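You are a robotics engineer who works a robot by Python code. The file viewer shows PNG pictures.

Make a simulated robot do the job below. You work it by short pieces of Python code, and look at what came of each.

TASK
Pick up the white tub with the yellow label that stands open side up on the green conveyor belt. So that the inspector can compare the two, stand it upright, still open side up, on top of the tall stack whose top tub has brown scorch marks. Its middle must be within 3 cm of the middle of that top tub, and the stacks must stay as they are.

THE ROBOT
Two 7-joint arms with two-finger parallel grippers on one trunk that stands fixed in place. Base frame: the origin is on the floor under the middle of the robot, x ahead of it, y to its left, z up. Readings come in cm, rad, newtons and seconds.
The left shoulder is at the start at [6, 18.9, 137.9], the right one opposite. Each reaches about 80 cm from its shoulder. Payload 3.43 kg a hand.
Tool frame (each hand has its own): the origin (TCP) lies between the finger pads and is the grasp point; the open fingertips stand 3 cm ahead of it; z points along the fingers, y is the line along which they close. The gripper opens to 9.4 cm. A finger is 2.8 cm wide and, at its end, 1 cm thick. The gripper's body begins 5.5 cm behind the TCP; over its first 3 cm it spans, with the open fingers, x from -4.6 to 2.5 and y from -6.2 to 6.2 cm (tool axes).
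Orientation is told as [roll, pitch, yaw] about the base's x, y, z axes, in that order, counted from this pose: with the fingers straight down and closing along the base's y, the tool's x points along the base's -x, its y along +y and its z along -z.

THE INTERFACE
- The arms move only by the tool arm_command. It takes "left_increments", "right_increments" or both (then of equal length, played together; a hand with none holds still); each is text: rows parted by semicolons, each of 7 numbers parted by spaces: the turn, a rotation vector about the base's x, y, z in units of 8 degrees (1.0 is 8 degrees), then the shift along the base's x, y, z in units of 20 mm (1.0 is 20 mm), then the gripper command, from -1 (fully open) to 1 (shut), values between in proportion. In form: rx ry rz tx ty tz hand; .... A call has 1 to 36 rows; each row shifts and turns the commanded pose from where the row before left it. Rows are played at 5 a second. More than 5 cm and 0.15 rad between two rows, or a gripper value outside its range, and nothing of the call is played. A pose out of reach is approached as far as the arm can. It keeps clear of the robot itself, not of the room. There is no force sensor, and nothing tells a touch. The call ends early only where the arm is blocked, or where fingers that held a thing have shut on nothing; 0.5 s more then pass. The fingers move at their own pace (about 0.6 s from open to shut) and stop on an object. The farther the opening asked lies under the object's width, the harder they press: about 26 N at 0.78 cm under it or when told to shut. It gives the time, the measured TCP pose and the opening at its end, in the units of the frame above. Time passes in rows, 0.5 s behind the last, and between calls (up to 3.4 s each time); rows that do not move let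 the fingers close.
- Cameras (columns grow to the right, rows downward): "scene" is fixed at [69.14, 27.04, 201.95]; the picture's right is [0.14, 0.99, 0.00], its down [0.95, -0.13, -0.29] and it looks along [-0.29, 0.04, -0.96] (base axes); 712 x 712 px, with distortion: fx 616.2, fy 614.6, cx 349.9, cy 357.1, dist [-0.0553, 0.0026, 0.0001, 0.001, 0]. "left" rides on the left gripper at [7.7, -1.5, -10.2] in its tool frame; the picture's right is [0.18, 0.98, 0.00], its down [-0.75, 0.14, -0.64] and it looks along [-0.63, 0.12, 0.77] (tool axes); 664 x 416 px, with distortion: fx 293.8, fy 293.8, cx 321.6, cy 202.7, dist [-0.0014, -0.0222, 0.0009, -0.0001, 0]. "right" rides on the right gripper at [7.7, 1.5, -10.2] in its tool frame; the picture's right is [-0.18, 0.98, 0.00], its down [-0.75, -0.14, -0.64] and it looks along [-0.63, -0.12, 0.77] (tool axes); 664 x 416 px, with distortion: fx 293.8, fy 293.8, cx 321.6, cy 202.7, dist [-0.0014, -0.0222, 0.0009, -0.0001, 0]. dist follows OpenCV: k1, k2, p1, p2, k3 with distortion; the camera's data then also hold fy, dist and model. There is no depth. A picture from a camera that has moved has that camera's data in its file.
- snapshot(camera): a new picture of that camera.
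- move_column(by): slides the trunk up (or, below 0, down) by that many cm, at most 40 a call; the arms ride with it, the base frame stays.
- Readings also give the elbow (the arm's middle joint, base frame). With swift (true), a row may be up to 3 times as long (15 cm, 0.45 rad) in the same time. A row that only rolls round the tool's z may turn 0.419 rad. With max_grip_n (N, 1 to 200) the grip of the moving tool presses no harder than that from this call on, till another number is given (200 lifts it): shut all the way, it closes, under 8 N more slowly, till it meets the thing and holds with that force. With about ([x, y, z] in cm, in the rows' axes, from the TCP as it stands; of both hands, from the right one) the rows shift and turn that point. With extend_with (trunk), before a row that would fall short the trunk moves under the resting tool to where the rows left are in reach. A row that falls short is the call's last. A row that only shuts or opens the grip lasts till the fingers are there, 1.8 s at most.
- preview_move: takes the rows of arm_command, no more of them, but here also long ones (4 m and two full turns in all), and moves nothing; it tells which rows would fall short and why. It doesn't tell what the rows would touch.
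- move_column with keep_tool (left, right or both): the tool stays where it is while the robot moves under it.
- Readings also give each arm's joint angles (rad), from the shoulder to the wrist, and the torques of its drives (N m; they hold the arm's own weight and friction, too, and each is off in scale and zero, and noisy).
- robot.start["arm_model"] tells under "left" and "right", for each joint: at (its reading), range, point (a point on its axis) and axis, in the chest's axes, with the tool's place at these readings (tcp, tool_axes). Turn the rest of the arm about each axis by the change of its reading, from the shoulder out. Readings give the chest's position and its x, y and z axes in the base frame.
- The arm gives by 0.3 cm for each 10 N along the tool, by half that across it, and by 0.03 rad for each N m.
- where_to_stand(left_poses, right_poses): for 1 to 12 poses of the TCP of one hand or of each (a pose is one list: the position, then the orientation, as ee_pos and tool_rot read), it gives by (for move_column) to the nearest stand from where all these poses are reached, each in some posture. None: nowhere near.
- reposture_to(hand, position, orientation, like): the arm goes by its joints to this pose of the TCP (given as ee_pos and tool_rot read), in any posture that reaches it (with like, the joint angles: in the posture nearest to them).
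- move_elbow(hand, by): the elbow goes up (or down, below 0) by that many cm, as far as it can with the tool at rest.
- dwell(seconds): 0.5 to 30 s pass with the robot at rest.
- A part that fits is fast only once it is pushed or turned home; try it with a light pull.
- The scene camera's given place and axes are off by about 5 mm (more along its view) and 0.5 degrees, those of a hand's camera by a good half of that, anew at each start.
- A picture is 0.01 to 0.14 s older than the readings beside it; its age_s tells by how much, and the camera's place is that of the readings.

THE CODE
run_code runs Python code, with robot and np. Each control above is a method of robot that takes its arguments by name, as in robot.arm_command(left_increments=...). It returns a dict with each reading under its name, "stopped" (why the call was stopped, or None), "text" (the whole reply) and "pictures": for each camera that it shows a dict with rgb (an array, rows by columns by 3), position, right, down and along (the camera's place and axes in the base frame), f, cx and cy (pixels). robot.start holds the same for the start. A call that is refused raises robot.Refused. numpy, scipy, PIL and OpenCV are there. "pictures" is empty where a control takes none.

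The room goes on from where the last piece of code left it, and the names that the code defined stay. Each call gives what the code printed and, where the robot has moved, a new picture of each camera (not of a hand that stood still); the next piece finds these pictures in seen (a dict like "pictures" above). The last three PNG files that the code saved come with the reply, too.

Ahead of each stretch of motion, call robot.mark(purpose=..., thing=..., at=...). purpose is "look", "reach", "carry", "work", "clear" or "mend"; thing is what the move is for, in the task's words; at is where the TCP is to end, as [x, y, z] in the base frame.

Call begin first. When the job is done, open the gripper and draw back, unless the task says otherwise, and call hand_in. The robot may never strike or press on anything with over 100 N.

Request:
begin()

```text
The code runs in /workdir/runs/start0.
clock: 0.0
left_ee_pos: [14.27, 43.96, 134.45]
left_tool_rot: [-0.002, 0.0, 0.001]
left_finger_gap: 9.38
left_joint angles: [1.25, -0.009, -0.002, 2.274, 0.0, 0.878, -1.25]
left_joint torques: [-0.23, -4.12, -4.14, -3.41, 0.06, 0.03, 0.02]
left_elbow: [6.98, 21.74, 169.68]
right_ee_pos: [28.32, 4.28, 134.66]
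right_tool_rot: [-0.003, 0.0, 0.001]
right_finger_gap: 9.44
right_joint angles: [-0.801, 0.087, 0.129, 1.99, 0.0, 0.934, 0.801]
right_joint torques: [-0.19, -6.76, -5.02, -5.21, 0.02, 0.02, -0.04]
right_elbow: [11.55, -12.75, 168.76]
trunk travel left (down, up): [-95.1, 3.9]
chest position: [0.01, 0.13, 137.99]
chest axes: [[1.0, 0.0004, -0.0002], [-0.0004, 1.0, -0.0011], [0.0002, 0.0011, 1.0]]
at 0 s; pictures: scene, right, left
```

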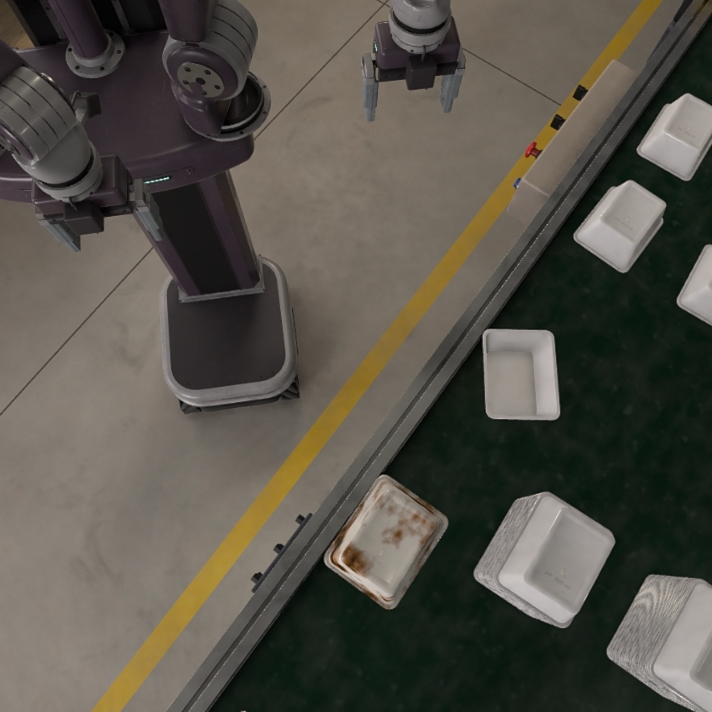

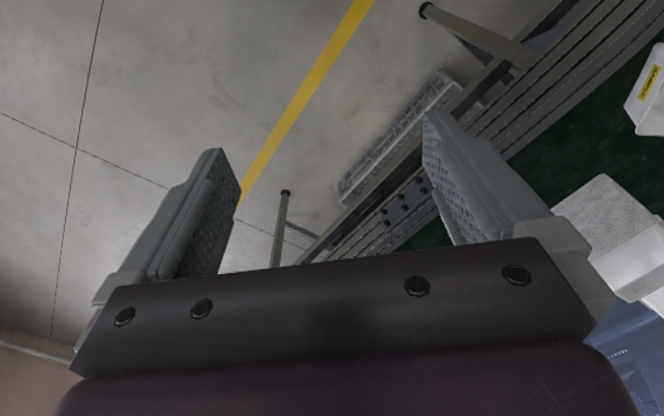

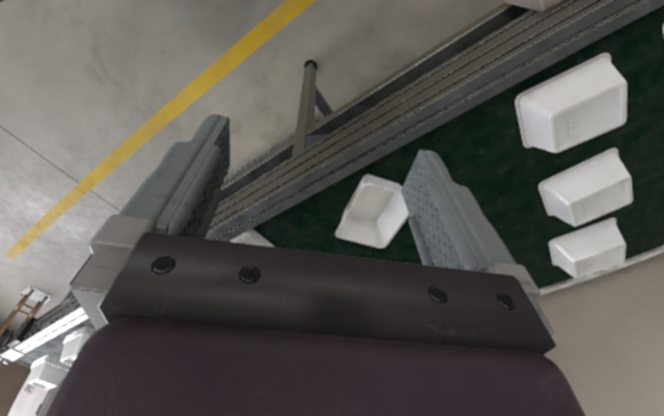

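```python
import cv2, json
from PIL import Image
S=robot.start
print(S.keys())
for k,v in S['pictures'].items():
    print(k,{a:(b if a!='rgb' else b.shape) for a,b in v.items()})
print(S['arm_model'])
def crop(img,x0,y0,x1,y1,s,name):
    im=Image.fromarray(img).crop((x0,y0,x1,y1)).resize(((x1-x0)*s,(y1-y0)*s),Image.BICUBIC); im.save(name)
P0=S['pictures']
crop(P0['scene']['rgb'],440,290,600,450,6,'a.png')
crop(P0['scene']['rgb'],300,450,480,630,6,'b.png')
crop(P0['right']['rgb'],464,20,664,340,4,'c.png')
```

```text
dict_keys(['stopped', 'text', 'clock', 'left_ee_pos', 'left_tool_rot', 'left_finger_gap', 'left_joint angles', 'left_joint torques', 'left_elbow', 'right_ee_pos', 'right_tool_rot', 'right_finger_gap', 'right_joint angles', 'right_joint torques', 'right_elbow', 'trunk travel left (down, up)', 'chest position', 'chest axes', 'pictures', 'arm_model'])
scene {'position': array([ 69.14,  27.04, 201.95]), 'right': array([0.1382, 0.9904, 0.    ]), 'down': array([ 0.9464, -0.1321, -0.2946]), 'along': array([-0.2918,  0.0407, -0.9556]), 'f': 616.2, 'cx': 349.9, 'cy': 357.1, 'fy': 614.6, 'dist': array([-0.0553,  0.0026,  0.0001,  0.001 ,  0.    ]), 'model': 'radial', 'age_s': 0.093, 'rgb': (712, 712, 3)}
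right {'position': array([ 20.6 ,   5.95, 144.8 ]), 'right': array([ 0.1835,  0.983 , -0.0031]), 'down': array([ 0.7537, -0.1386,  0.6425]), 'along': array([ 0.6312, -0.1202, -0.7663]), 'f': 293.8, 'cx': 321.6, 'cy': 202.7, 'fy': 293.8, 'dist': array([-0.0014, -0.0222,  0.0009, -0.0001,  0.    ]), 'model': 'radial', 'age_s': 0.085, 'rgb': (416, 664, 3)}
left {'position': array([  6.57,  42.46, 144.79]), 'right': array([-1.840e-01,  9.829e-01, -5.000e-04]), 'down': array([0.7537, 0.1414, 0.6418]), 'along': array([ 0.631 ,  0.1177, -0.7668]), 'f': 293.8, 'cx': 321.6, 'cy': 202.7, 'fy': 293.8, 'dist': array([-0.0014, -0.0222,  0.0009, -0.0001,  0.    ]), 'model': 'radial', 'age_s': 0.065, 'rgb': (416, 664, 3)}
{'left': {'at': [1.25, -0.0082, -0.00192, 2.27381, 0.0, 0.8779, -1.25], 'range': [[-2.25147, 2.25147], [-0.31416, 2.70526], [-0.45379, 1.65806], [0.03491, 2.56563], [-2.86234, 2.86234], [-2.00713, 0.95993], [-3.00197, 3.00197]], 'point': [[5.97, 18.75, -9.94], [5.97, 18.74, 0.06], [5.93, 18.59, 15.94], [6.97, 21.71, 31.85], [9.77, 30.14, 29.0], [14.23, 43.58, 17.27], [14.23, 43.59, 10.27]], 'axis': [[-0.0002, -0.0011, 1.0], [-0.949, 0.3153, 0.0002], [-0.949, 0.3153, 0.0002], [-0.949, 0.3153, 0.0002], [-0.2427, -0.7309, 0.6379], [-0.949, 0.3153, 0.0002], [-0.0002, -0.0012, 1.0]], 'slides': [False, False, False, False, False, False, False], 'tcp': [14.24, 43.61, -3.23], 'tool_axes': [[-1.0, 0.0, -0.0002], [0.0, 1.0, 0.0012], [0.0002, 0.0012, -1.0]]}, 'right': {'at': [-0.80198, 0.08814, 0.12985, 1.99002, 0.0, 0.9334, 0.80146], 'range': [[-2.25147, 2.25147], [-0.31416, 2.70526], [-0.45379, 1.65806], [0.03491, 2.56563], [-2.86234, 2.86234], [-2.00713, 0.95993], [-3.00197, 3.00197]], 'point': [[5.97, -19.02, -9.98], [5.97, -19.03, 0.02], [6.94, -18.04, 15.84], [11.68, -13.16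, 30.59], [17.95, -6.67, 28.24], [28.23, 3.96, 17.31], [28.23, 3.97, 10.31]], 'axis': [[0.0002, 0.0011, -1.0], [-0.7187, 0.6953, 0.0006], [-0.7187, 0.6953, 0.0006], [-0.7187, 0.6953, 0.0006], [0.559, 0.5783, -0.5943], [-0.7187, 0.6953, 0.0006], [0.0003, 0.0011, -1.0]], 'slides': [False, False, False, False, False, False, False], 'tcp': [28.24, 3.99, -3.19], 'tool_axes': [[-1.0, -0.0005, -0.0003], [-0.0005, 1.0, 0.0011], [0.0003, 0.0011, -1.0]]}}
at 0 s; pictures: a.png, b.png, c.png
```

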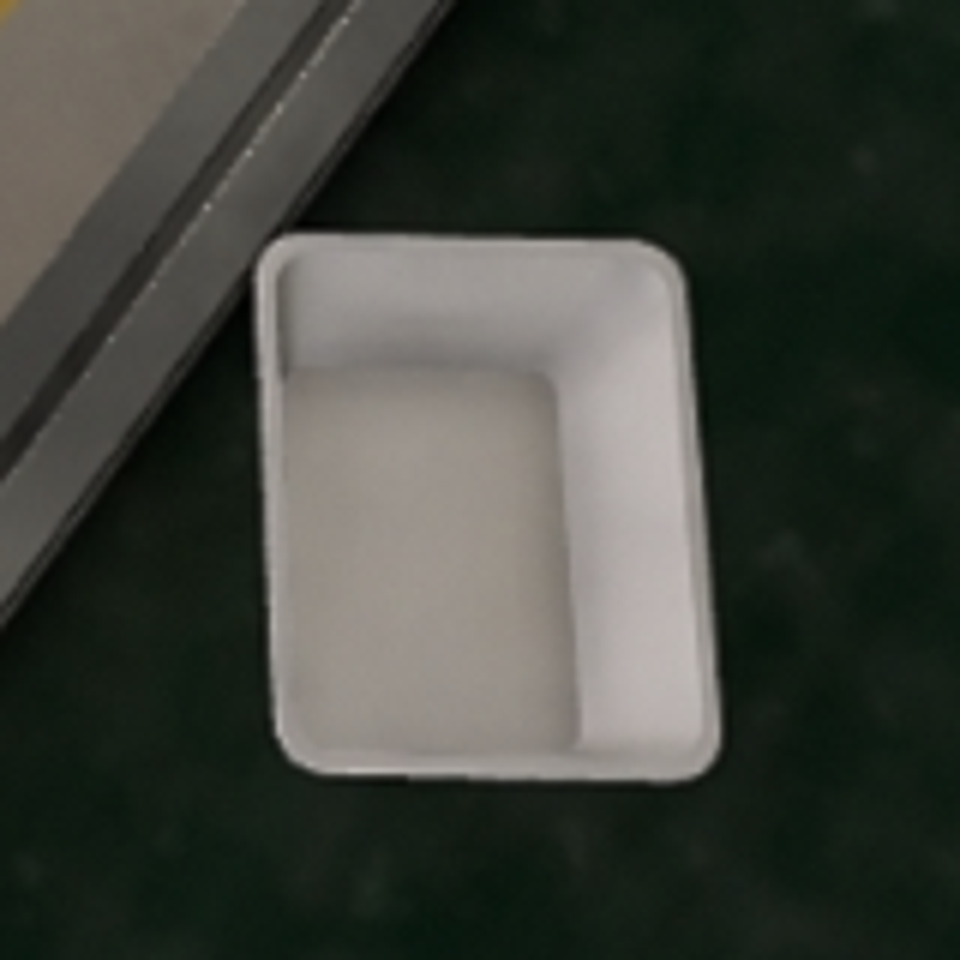

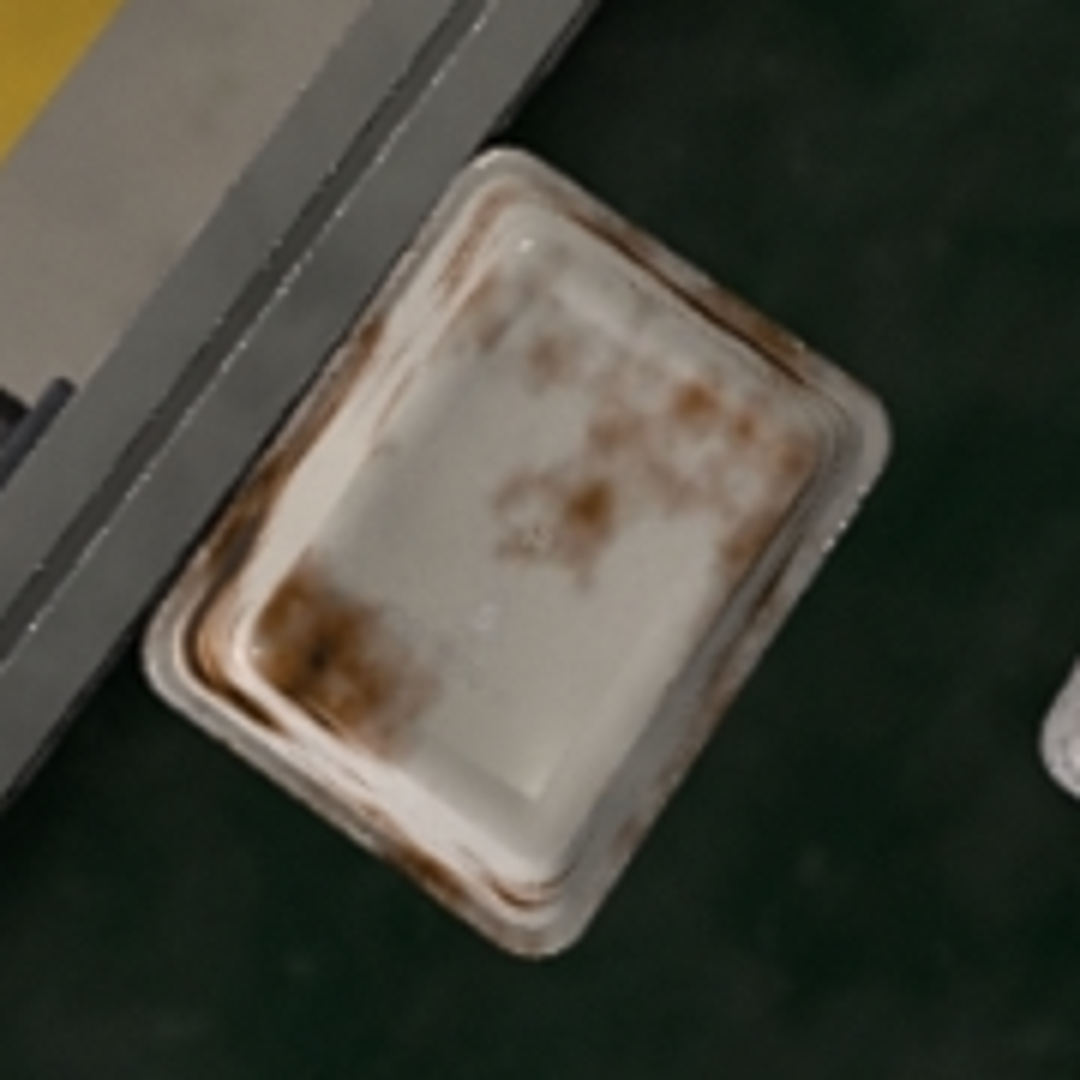

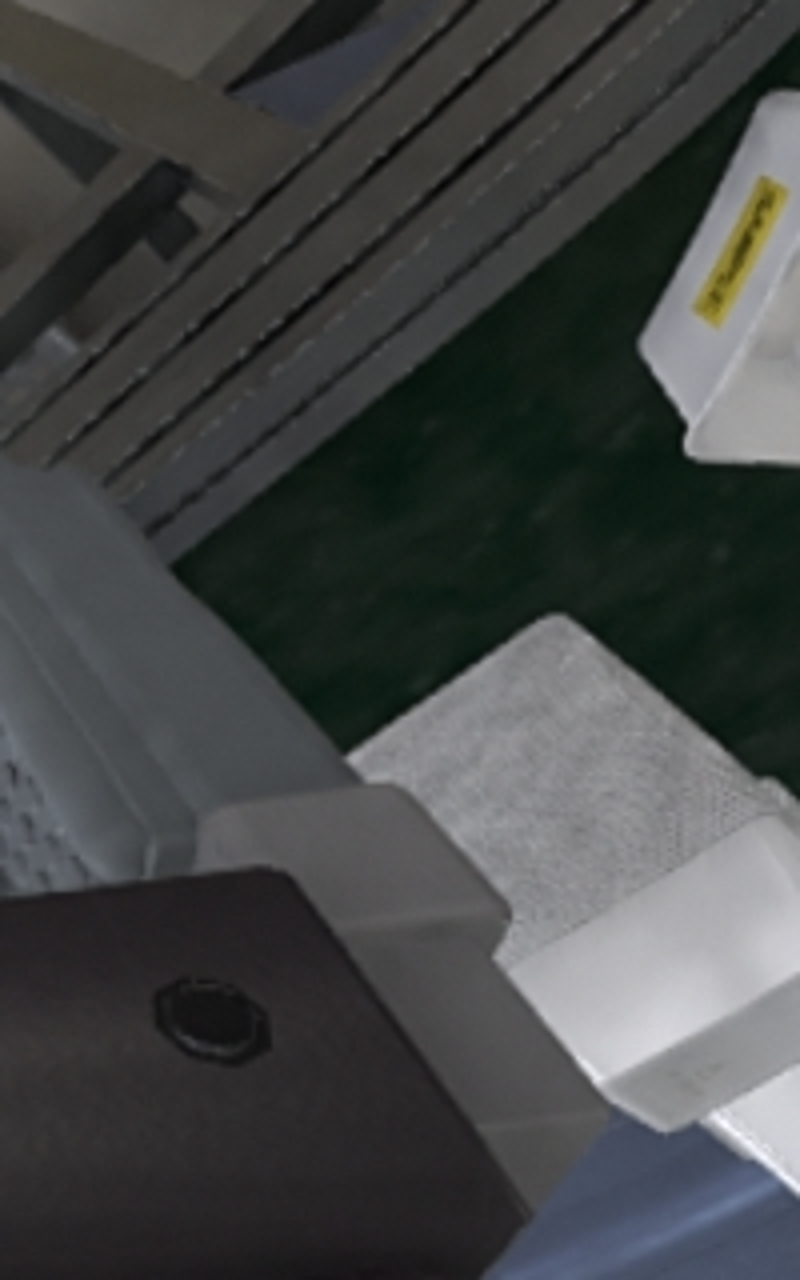

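```python
crop(P0['left']['rgb'],320,160,420,260,10,'a.png')
crop(P0['left']['rgb'],200,180,320,280,8,'b.png')
crop(P0['scene']['rgb'],440,460,712,712,4,'c.png')
```

```text
at 0 s; pictures: a.png, b.png, c.png
```

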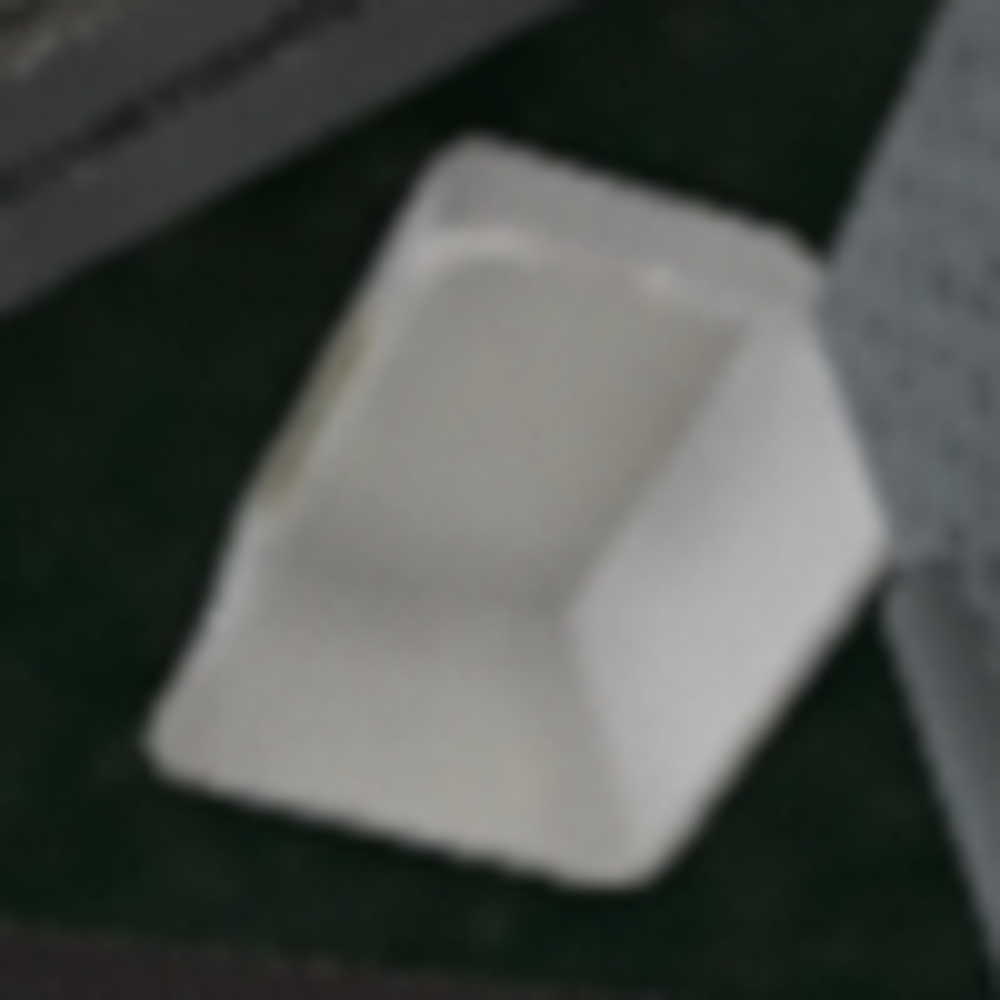

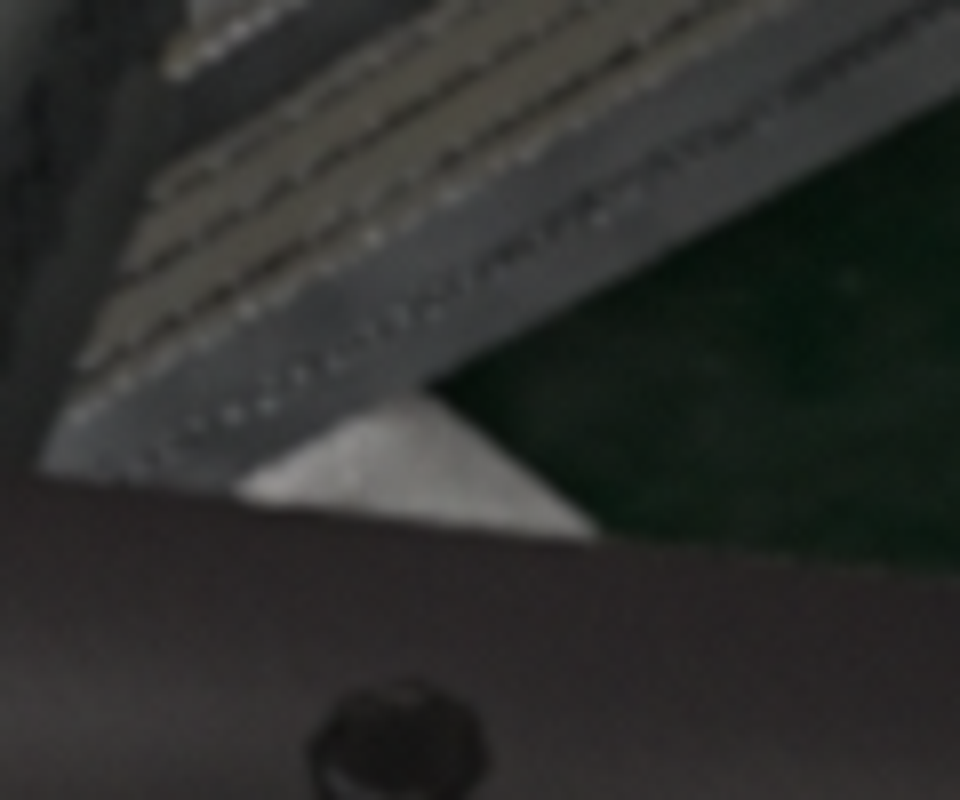

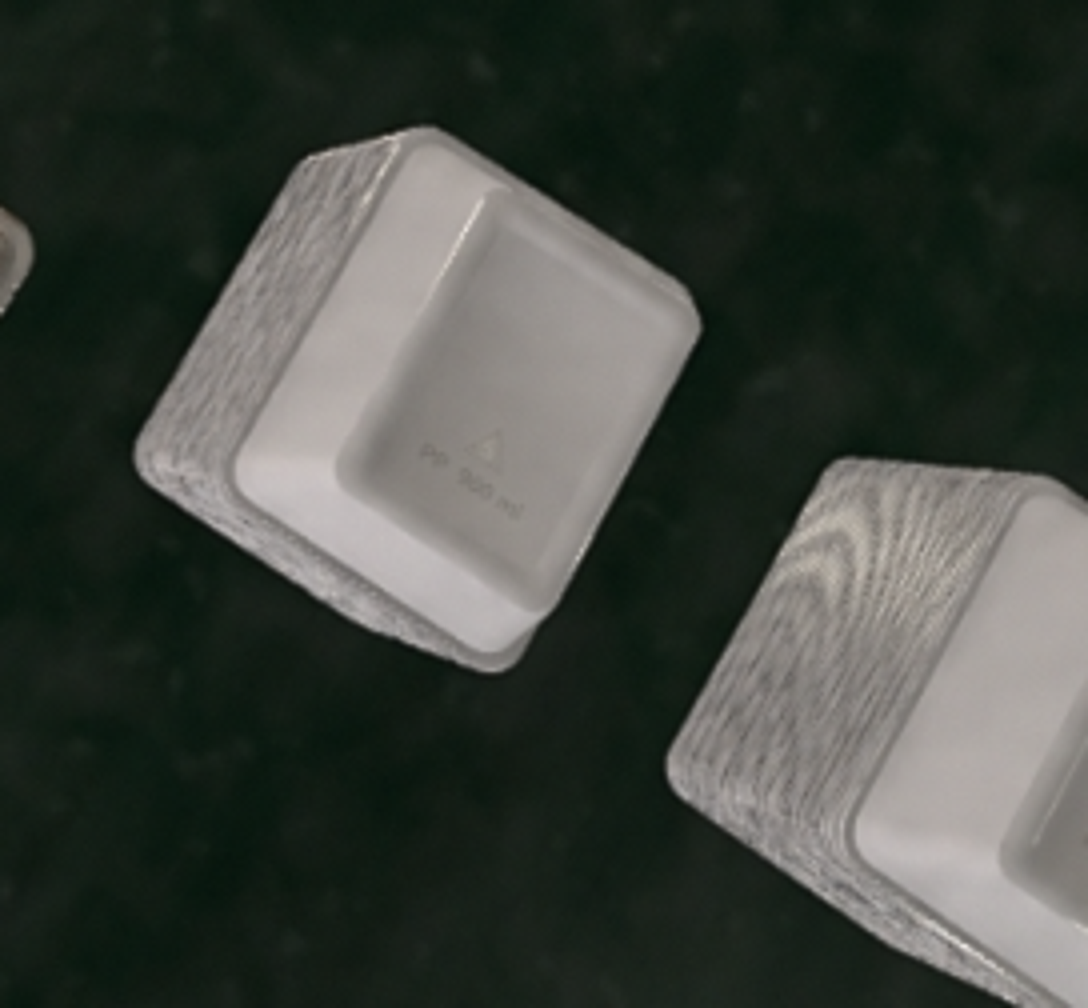

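```python
def K(c): return np.array([[c['f'],0,c['cx']],[0,c.get('fy',c['f']),c['cy']],[0,0,1]])
def Rm(c): return np.array([c['right'],c['down'],c['along']])
def ray(c,uv):
    n=cv2.undistortPoints(np.array([[uv]],float),K(c),np.array(c['dist']))[0,0]
    d=Rm(c).T@np.array([n[0],n[1],1.]); return np.array(c['position'],float),d/np.linalg.norm(d)
def proj(c,P):
    P=np.atleast_2d(np.array(P,float)); Q=(P-c['position'])@Rm(c).T
    return cv2.projectPoints(Q,np.zeros(3),np.zeros(3),K(c),np.array(c['dist']))[0][:,0]
def atz(c,uv,z):
    o,d=ray(c,uv); return o+d*(z-o[2])/d[2]
def tri(*obs):
    A=np.zeros((3,3));b=np.zeros(3);rs=[ray(c,uv) for c,uv in obs]
    for o,d in rs:
        M=np.eye(3)-np.outer(d,d);A+=M;b+=M@o
    p=np.linalg.solve(A,b); return p.round(2),[round(float(np.linalg.norm(np.cross(p-o,d))),2) for o,d in rs]
def un(x0,y0,s): return lambda x,y:(x0+x/s-0.5,y0+y/s-0.5)
sc,lc,rc=P0['scene'],P0['left'],P0['right']
ua=un(440,290,6); ul=un(320,160,10); ur=un(464,20,4); ub=un(300,450,6); uc=un(440,460,4)
print('BL rim',tri((sc,ua(276,773)),(lc,ul(125,765))), tri((sc,ua(276,773)),(rc,ur(680,460))))
print('BR rim',tri((sc,ua(724,785)),(lc,ul(635,905))))
print('BR floor',tri((sc,ua(582,755)),(lc,ul(570,605))))
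print('stack2 base corner',tri((sc,uc(305,157)),(rc,ur(560,610))))
print('stack2 top corner',tri((sc,uc(340,475)),(rc,ur(603,1088))),tri((sc,uc(545,612)),(rc,ur(665,1132))))
print('stack2 flange corner',tri((sc,uc(415,125)),(rc,ur(775,778))))
```

```text
BL rim (array([ 51.92,  52.83, 100.34]), [0.41, 0.41]) (array([ 51.66,  52.67, 101.  ]), [0.55, 0.55])
BR rim (array([ 54.04,  65.13, 100.58]), [0.34, 0.34])
BR floor (array([51.5 , 63.76, 93.59]), [0.41, 0.41])
stack2 base corner (array([64.95, 56.97, 94.27]), [0.83, 0.83])
stack2 top corner (array([ 76.42,  50.16, 114.7 ]), [0.52, 0.52]) (array([ 81.85,  55.98, 114.53]), [0.37, 0.37])
stack2 flange corner (array([ 64.84,  57.71, 107.63]), [0.81, 0.81])
at 0 s; pictures: none, as the robot has not moved
```

```python
rim=[ua(250,230),ua(686,240),ua(724,785),ua(276,773)]
R=np.array([atz(sc,p,100.5) for p in rim]);print(R.round(2),R.mean(0))
def sides(R): return [round(float(np.linalg.norm(R[i]-R[(i+1)%4])),2) for i in range(4)],[round(float(np.degrees(np.arctan2(*(R[(i+1)%4]-R[i])[[1,0]]))),1) for i in range(4)]
print(sides(R))
fl=[ub(495,125),ub(910,425),ub(548,985),ub(122,668)]
for z in (105,110,112,115,120):
    F=np.array([atz(sc,p,z) for p in fl]);print(z,F.mean(0).round(2),sides(F))
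tp=[ub(520,225),ub(830,450),ub(545,880),ub(235,655)]
for z in (115,120,125):
    F=np.array([atz(sc,p,z) for p in tp]);print(z,F.mean(0).round(2),sides(F))
t2=[uc(487,183),uc(708,322),uc(545,622),uc(328,478)]
F=np.array([atz(sc,p,114.6) for p in t2]);print(F.mean(0).round(2),sides(F))
# finger tips check
for h in('left','right'):
    p=np.array(S[h+'_ee_pos'])
    print(h,proj(sc,[p+[0,-5.2,-3],p+[0,5.2,-3]]))
crop(sc['rgb'],340,20,480,140,7,'a.png');crop(sc['rgb'],20,160,180,270,6,'b.png')
```

```text
[[ 36.01  54.88 100.5 ]
 [ 38.07  67.54 100.5 ]
 [ 54.08  64.8  100.5 ]
 [ 51.96  52.38 100.5 ]] [ 45.03181453  59.89887897 100.5       ]
([12.82, 16.24, 12.6, 16.15], [80.7, -9.7, -99.7, 171.1])
105 [ 69.13  32.58 105.  ] ([12.96, 16.43, 12.93, 16.58], [45.9, -43.1, -133.4, 137.0])
110 [ 69.13  32.3  110.  ] ([12.29, 15.58, 12.26, 15.73], [45.9, -43.1, -133.4, 137.0])
112 [ 69.13  32.18 112.  ] ([12.02, 15.24, 11.99, 15.39], [45.9, -43.1, -133.4, 137.0])
115 [ 69.13  32.01 115.  ] ([11.62, 14.73, 11.59, 14.87], [45.9, -43.1, -133.4, 137.0])
120 [ 69.13  31.72 120.  ] ([10.96, 13.88, 10.93, 14.02], [45.9, -43.1, -133.4, 137.0])
115 [ 69.26  32.3  115.  ] ([8.65, 11.43, 8.4, 11.61], [46.0, -43.6, -132.9, 137.6])
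120 [ 69.25  31.99 120.  ] ([8.15, 10.78, 7.91, 10.94], [46.0, -43.6, -132.9, 137.6])
125 [ 69.25  31.69 125.  ] ([7.65, 10.12, 7.43, 10.27], [46.0, -43.6, -132.9, 137.6])
[ 75.19  56.31 114.6 ] ([8.7, 11.69, 8.39, 11.6], [48.7, -42.4, -131.9, 139.2])
left [[379.31725609 119.41929497]
 [453.6721429  111.13525615]]
right [[ 89.86285668 246.32498228]
 [170.23660703 235.64741932]]
at 0 s; pictures: a.png, b.png
```

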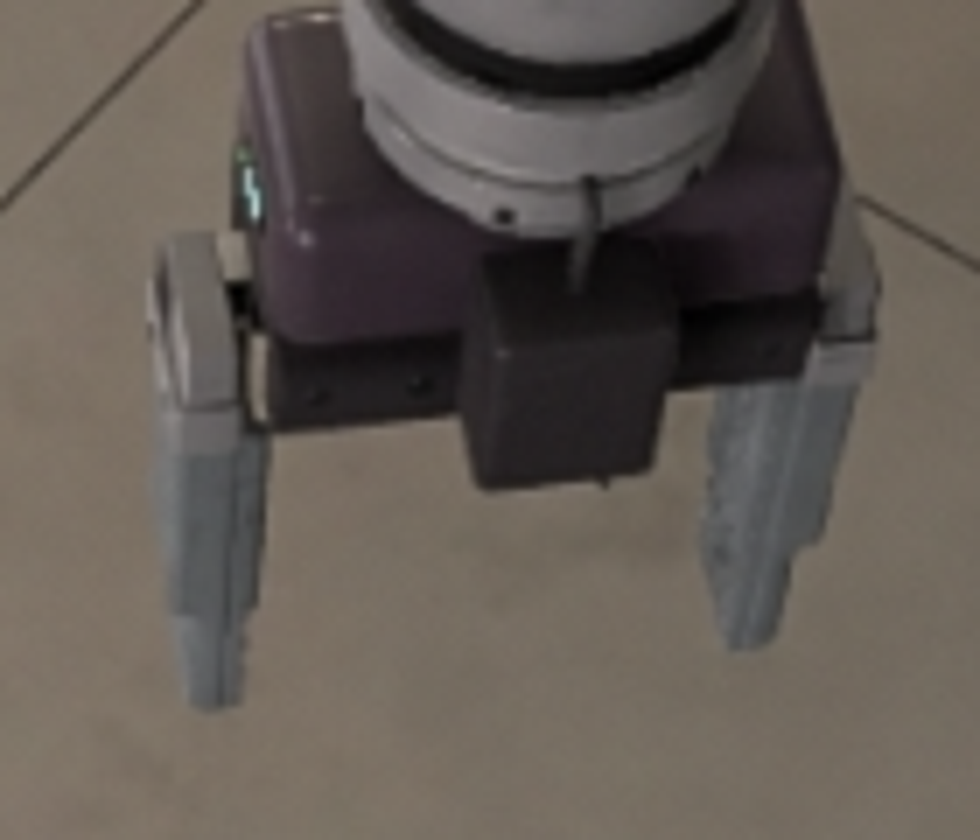

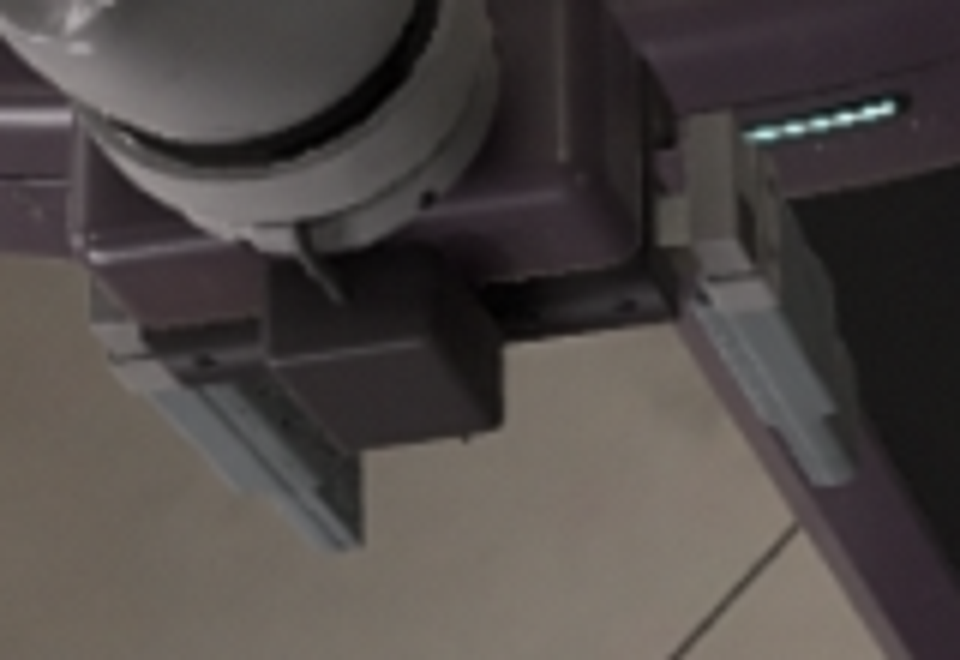

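```python
from scipy.spatial.transform import Rotation as Rot
from scipy.optimize import least_squares
def adj(c,x):
    # x: rotvec (camera axes), shift (camera axes)
    d={k:v for k,v in c.items()}
    R=Rm(c); R2=Rot.from_rotvec(x[:3]).as_matrix()@R
    d['right'],d['down'],d['along']=R2; d['position']=np.array(c['position'])+R.T@x[3:6]; return d
pl=np.array(S['left_ee_pos']);pr=np.array(S['right_ee_pos'])
u1=un(340,20,7);u2=un(20,160,6)
known=[(pl+[0.8,-5.2,-3],u1(215,710)),(pl+[0.8,5.2,-3],u1(750,648)),(pr+[0.8,-5.2,-3],u2(343,548)),(pr+[0.8,5.2,-3],u2(832,485))]
ties=[[('s',ua(276,773)),('l',ul(125,765)),('r',ur(680,460))],[('s',ua(724,785)),('l',ul(635,905))],[('s',ua(582,755)),('l',ul(570,605))],
[('s',uc(305,157)),('r',ur(560,610))],[('s',uc(340,475)),('r',ur(603,1088))],[('s',uc(545,612)),('r',ur(665,1132))],[('s',uc(415,125)),('r',ur(775,778))]]
C0={'s':sc,'l':lc,'r':rc}
X0=np.concatenate([np.zeros(18)]+[tri(*[(C0[k],uv) for k,uv in t])[0] for t in ties])
def res(x):
    C={k:adj(C0[k],x[6*i:6*i+6]) for i,k in enumerate('slr')}
    r=[x[:3]/0.008,x[3:5]/0.5,x[5:6]/0.8,x[6:9]/0.004,x[9:12]/0.25,x[12:15]/0.004,x[15:18]/0.25]
    for P,uv in known: r.append((proj(C['s'],P)[0]-uv)/[1.2,2.5])
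    for j,t in enumerate(ties):
        for k,uv in t: r.append((proj(C[k],x[18+3*j:21+3*j])[0]-uv)/1.2)
    return np.concatenate(r)
o=least_squares(res,X0);print(o.cost,o.x[:18].round(4));print(o.x[18:].reshape(-1,3).round(2))
xs=o.x[:6].copy();sc2=adj(sc,xs)
zr=o.x[18:].reshape(-1,3)[:2,2].mean()
R=np.array([atz(sc2,p,zr) for p in rim]);print(R.round(2),R.mean(0),sides(R))
F=np.array([atz(sc2,p,114.3) for p in tp]);print(F.mean(0),sides(F))
R0=np.diag([-1.,1,-1])
def Rtool(rpy): return Rot.from_euler('xyz',rpy).as_matrix()@R0
d=np.radians
print(robot.where_to_stand(left_poses=[[44,55.5,98.5,d(12),0,d(-9.5)],[43.5,53,110,d(12),0,d(-9.5)],[65.2,29.4,119,d(12),0,d(-43)],[65.2,29.4,125,d(12),0,d(-43)],[63.5,27.5,130,d(12),0,d(-43)]])['text'])
```

```text
7.268116583118647 [-1.200e-03 -1.020e-02 -3.200e-03  3.542e-01  9.870e-02  9.340e-01
  4.000e-04 -2.100e-03  2.000e-04  1.193e-01  2.230e-02 -2.020e-02
  2.400e-03  3.300e-03  4.000e-04 -6.180e-02  7.780e-02  1.527e-01]
[[ 52.1   53.58 100.28]
 [ 54.28  65.92 100.48]
 [ 51.73  64.6   93.44]
 [ 65.43  57.78  93.66]
 [ 76.7   50.64 114.48]
 [ 82.11  56.47 114.29]
 [ 65.28  58.41 107.25]]
[[ 36.23  56.21 100.38]
 [ 38.32  68.83 100.38]
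 [ 54.25  65.99 100.38]
 [ 52.09  53.61 100.38]] [ 45.22334732  61.15881993 100.37855779] ([12.79, 16.18, 12.57, 16.07], [80.6, -10.1, -99.9, 170.7])
[ 69.16409945  33.43620573 114.3       ] ([8.64, 11.42, 8.38, 11.58], [45.7, -44.0, -133.2, 137.3])
by: None
at 0 s; pictures: scene
```

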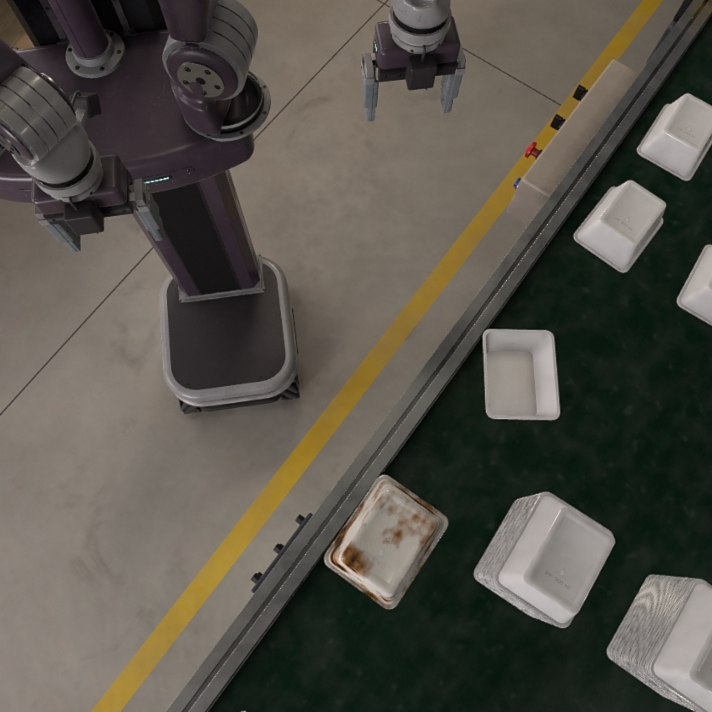

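```python
AM=S['arm_model']['left'];CH=np.array(S['chest position']);CA=np.array(S['chest axes'])
def fk(q,dz=0):
    T=np.eye(4);pts=[]
    for i in range(7):
        a=np.array(AM['axis'][i]);a=a/np.linalg.norm(a);p=np.array(AM['point'][i])
        pts.append(T[:3,:3]@p+T[:3,3])
        Ri=Rot.from_rotvec(a*(q[i]-AM['at'][i])).as_matrix();Ti=np.eye(4);Ti[:3,:3]=Ri;Ti[:3,3]=p-Ri@p;T=T@Ti
    p=T[:3,:3]@np.array(AM['tcp'])+T[:3,3]
    return CH+[0,0,dz]+CA.T@p,CA.T@T[:3,:3]@np.array(AM['tool_axes']).T,[CH+CA.T@k for k in pts]
lo,hi=np.array(AM['range']).T
def ik(p,Rt,dz=0,q0=None):
    def f(q):
        a,b,_=fk(q,dz);return np.r_[a-p,30*Rot.from_matrix(b@Rt.T).as_rotvec(),0.02*(q-(lo+hi)/2)/(hi-lo)]
    o=least_squares(f,AM['at'] if q0 is None else q0,bounds=(lo+0.03,hi-0.03));return o.x.round(2),round(float(np.linalg.norm(o.fun[:6])),2)
def Rg(yaw,roll,pitch): return Rot.from_euler('ZXY',[yaw,roll,pitch],degrees=True).as_matrix()@R0
def rpy(Rt): return Rot.from_matrix(Rt@R0.T).as_euler('xyz')
for pit in(-15,-20,-25,-30,-35,-40):
    print(pit)
    for p,y in(([44.3,56,98.5],-10),([65.3,29.5,119],-43),([65.3,29.5,124],-43)):
        print('  ',p,ik(np.array(p),Rg(y,12,pit)),ik(np.array(p),Rg(y,12,pit),3.5)[1])
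```

```text
-15
   [44.3, 56, 98.5] (array([ 0.81,  1.19,  0.44,  0.98,  0.47,  0.23, -1.45]), 0.0) 0.0
   [65.3, 29.5, 119] (array([ 0.21,  0.96,  0.24,  0.93,  0.15,  0.7 , -1.09]), 0.0) 0.0
   [65.3, 29.5, 124] (array([ 0.21,  0.88,  0.22,  0.92,  0.14,  0.8 , -1.07]), 0.0) 0.0
-20
   [44.3, 56, 98.5] (array([ 0.84,  1.26,  0.27,  1.15, -2.03, -0.21,  1.02]), 0.0) 0.0
   [65.3, 29.5, 119] (array([ 0.24,  0.92,  0.28,  0.97,  0.31,  0.63, -1.24]), 0.0) 0.0
   [65.3, 29.5, 124] (array([ 0.24,  0.84,  0.26,  0.97,  0.27,  0.72, -1.2 ]), 0.0) 0.0
-25
   [44.3, 56, 98.5] (array([ 0.87,  1.24,  0.33,  1.14, -1.69, -0.28,  0.66]), 0.0) 0.0
   [65.3, 29.5, 119] (array([ 0.27,  0.89,  0.32,  1.  ,  0.49,  0.58, -1.43]), 0.0) 0.0
   [65.3, 29.5, 124] (array([ 0.27,  0.81,  0.29,  1.01,  0.43,  0.67, -1.36]), 0.0) 0.0
-30
   [44.3, 56, 98.5] (array([ 0.91,  1.23,  0.38,  1.12, -1.52, -0.37,  0.46]), 0.0) 0.0
   [65.3, 29.5, 119] (array([ 0.29,  0.86,  0.36,  1.02,  0.69,  0.56, -1.63]), 0.0) 0.0
   [65.3, 29.5, 124] (array([ 0.29,  0.78,  0.33,  1.04,  0.61,  0.64, -1.53]), 0.0) 0.0
-35
   [44.3, 56, 98.5] (array([ 0.94,  1.24,  0.4 ,  1.1 , -1.43, -0.46,  0.34]), 0.0) 0.0
   [65.3, 29.5, 119] (array([ 0.32,  0.85,  0.4 ,  1.02,  0.9 ,  0.57, -1.84]), 0.0) 0.0
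   [65.3, 29.5, 124] (array([ 0.32,  0.76,  0.37,  1.05,  0.8 ,  0.63, -1.72]), 0.0) 0.0
-40
   [44.3, 56, 98.5] (array([ 0.97,  1.26,  0.42,  1.08, -1.38, -0.56,  0.27]), 0.0) 0.0
   [65.3, 29.5, 119] (array([ 0.35,  0.84,  0.44,  1.02,  1.08,  0.6 , -2.02]), 0.0) 0.0
   [65.3, 29.5, 124] (array([ 0.35,  0.75,  0.41,  1.06,  0.98,  0.65, -1.9 ]), 0.0) 0.0
at 0 s; pictures: none, as the robot has not moved
```

```python
def rows_from(poses,p0,Ra,grips):
    out=[];p=np.array(p0,float);Rp=Ra
    for (q,Rq),g in zip(poses,grips):
        rv=Rot.from_matrix(Rq@Rp.T).as_rotvec()/d(8);t=(np.array(q)-p)/2
        out.append(' '.join('%.4f'%v for v in (*rv,*t,g)));p=np.array(q,float);Rp=Rq
    return '; '.join(out)
def ease(n): 
    t=np.arange(1,n+1)/n; return 3*t**2-2*t**3
def slerp(Ra,Rb,s): return Rot.from_rotvec(s*Rot.from_matrix(Rb@Ra.T).as_rotvec()).as_matrix()@Ra
def line(p0,Ra,p1,Rb,n): return [(np.array(p0)+s*(np.array(p1)-p0),slerp(Ra,Rb,s)) for s in ease(n)]
RG=Rg(-9.7,12,-20);RP=Rg(-43.3,12,-20)
G=np.array([44.3,55.9,99.0]);PRE=G-10*RG[:,2]
Rs=Rtool(S['left_tool_rot'])
print(PRE)
ps=[(PRE,RG),(G,RG),(G+[0,0,12],RG),([54,43,124],slerp(RG,RP,.5)),([65.3,29.5,124],RP),([65.3,29.5,119.5],RP),(np.array([65.3,29.5,119.5])-10*RP[:,2],RP)]
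print(robot.preview_move(left_increments=rows_from(ps,pl,Rs,[0]*7))['text'])
```

```text
[ 40.59951269  54.55046837 108.19158082]
every row is in reach
at 0 s; pictures: scene
```

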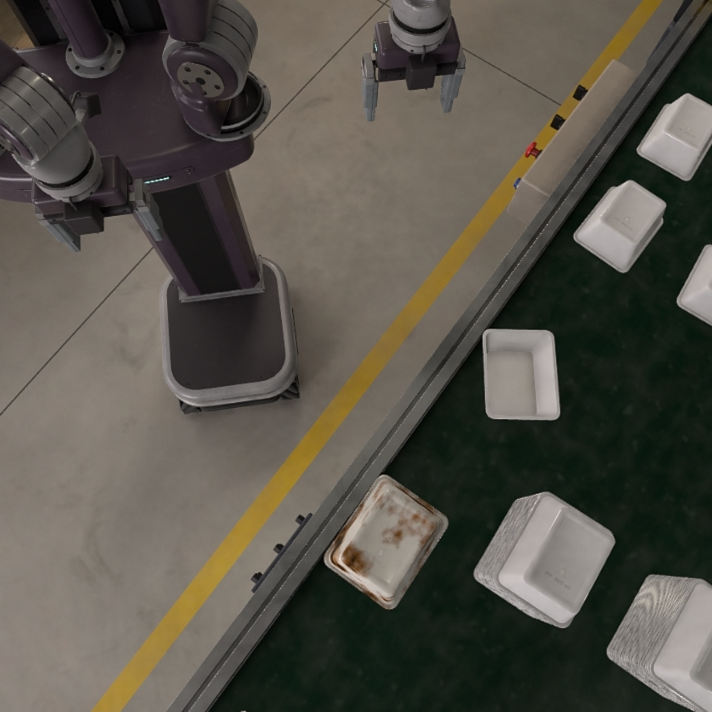

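```python
robot.mark(purpose='reach',thing='white tub with the yellow label',at=[float(v) for v in PRE])
n=14
r=robot.arm_command(left_increments=rows_from(line(pl,Rs,PRE,RG,n),pl,Rs,-1+ease(n)))
print(r['text']);r1=r
```

```text
clock: 4.0
left_ee_pos: [40.59, 54.32, 108.36]
left_tool_rot: [0.22, -0.338, -0.249]
left_finger_gap: 4.7
left_joint angles: [0.88, 0.733, 0.607, 1.333, 1.066, 0.232, -2.108]
left_joint torques: [-0.37, -10.44, -7.73, -2.35, 0.1, -0.1, 0.12]
left_elbow: [23.2, 39.83, 150.05]
right_ee_pos: [28.43, 4.24, 134.63]
right_tool_rot: [-0.003, 0.001, 0.001]
right_finger_gap: 9.44
right_joint angles: [-0.799, 0.086, 0.131, 1.991, 0.0, 0.934, 0.799]
right_joint torques: [-0.24, -6.86, -4.84, -5.62, -0.01, -0.02, -0.05]
right_elbow: [11.55, -12.75, 168.76]
left joints allow a turn about the tool's z of: [1.571, -5.585]
trunk travel left (down, up): [-95.1, 3.9]
chest position: [0.04, 0.2, 137.93]
chest axes: [[1.0, 0.0, -0.0009], [0.0, 1.0, -0.0016], [0.0009, 0.0016, 1.0]]
at 4 s; pictures: scene, left
```

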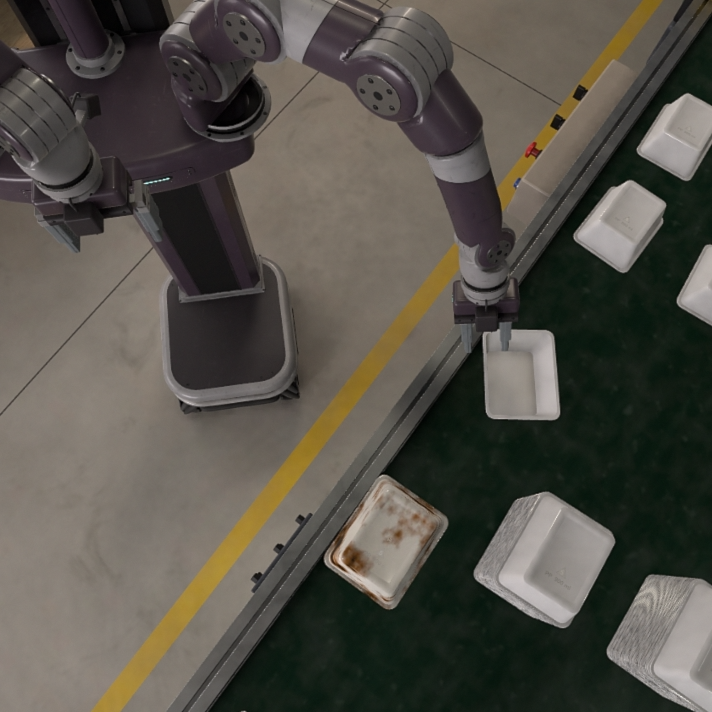

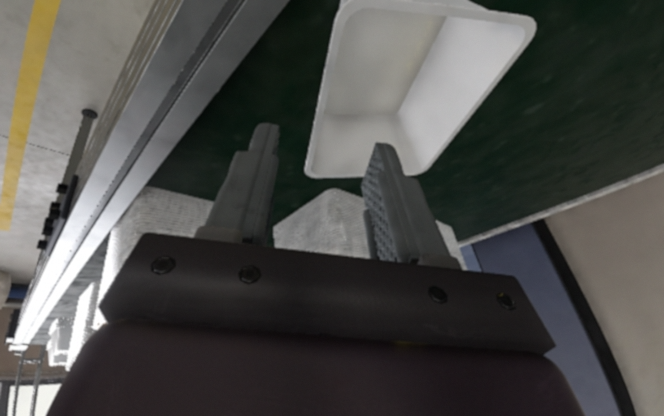

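```python
P1=dict(seen);l1=P1['left'];s1=P1['scene']
print({a:b for a,b in l1.items() if a!='rgb'})
crop(l1['rgb'],290,0,550,200,5,'a.png');crop(l1['rgb'],20,160,230,380,5,'b.png');crop(s1['rgb'],440,270,600,430,6,'c.png')
print(proj(l1,R))
```

```text
{'position': array([ 29.52,  53.36, 114.92]), 'right': array([-0.001 ,  0.99  ,  0.1413]), 'down': array([ 0.4746, -0.1239,  0.8714]), 'along': array([ 0.8802,  0.068 , -0.4697]), 'f': 293.8, 'cx': 321.6, 'cy': 202.7, 'fy': 293.8, 'dist': array([-0.0014, -0.0222,  0.0009, -0.0001,  0.    ]), 'model': 'radial', 'age_s': 0.07}
[[338.60807243 -18.5216646 ]
 [562.36972931  13.79682794]
 [425.50366186 177.82716549]
 [301.48239743 180.79856249]]
at 4 s; pictures: a.png, b.png, c.png
```

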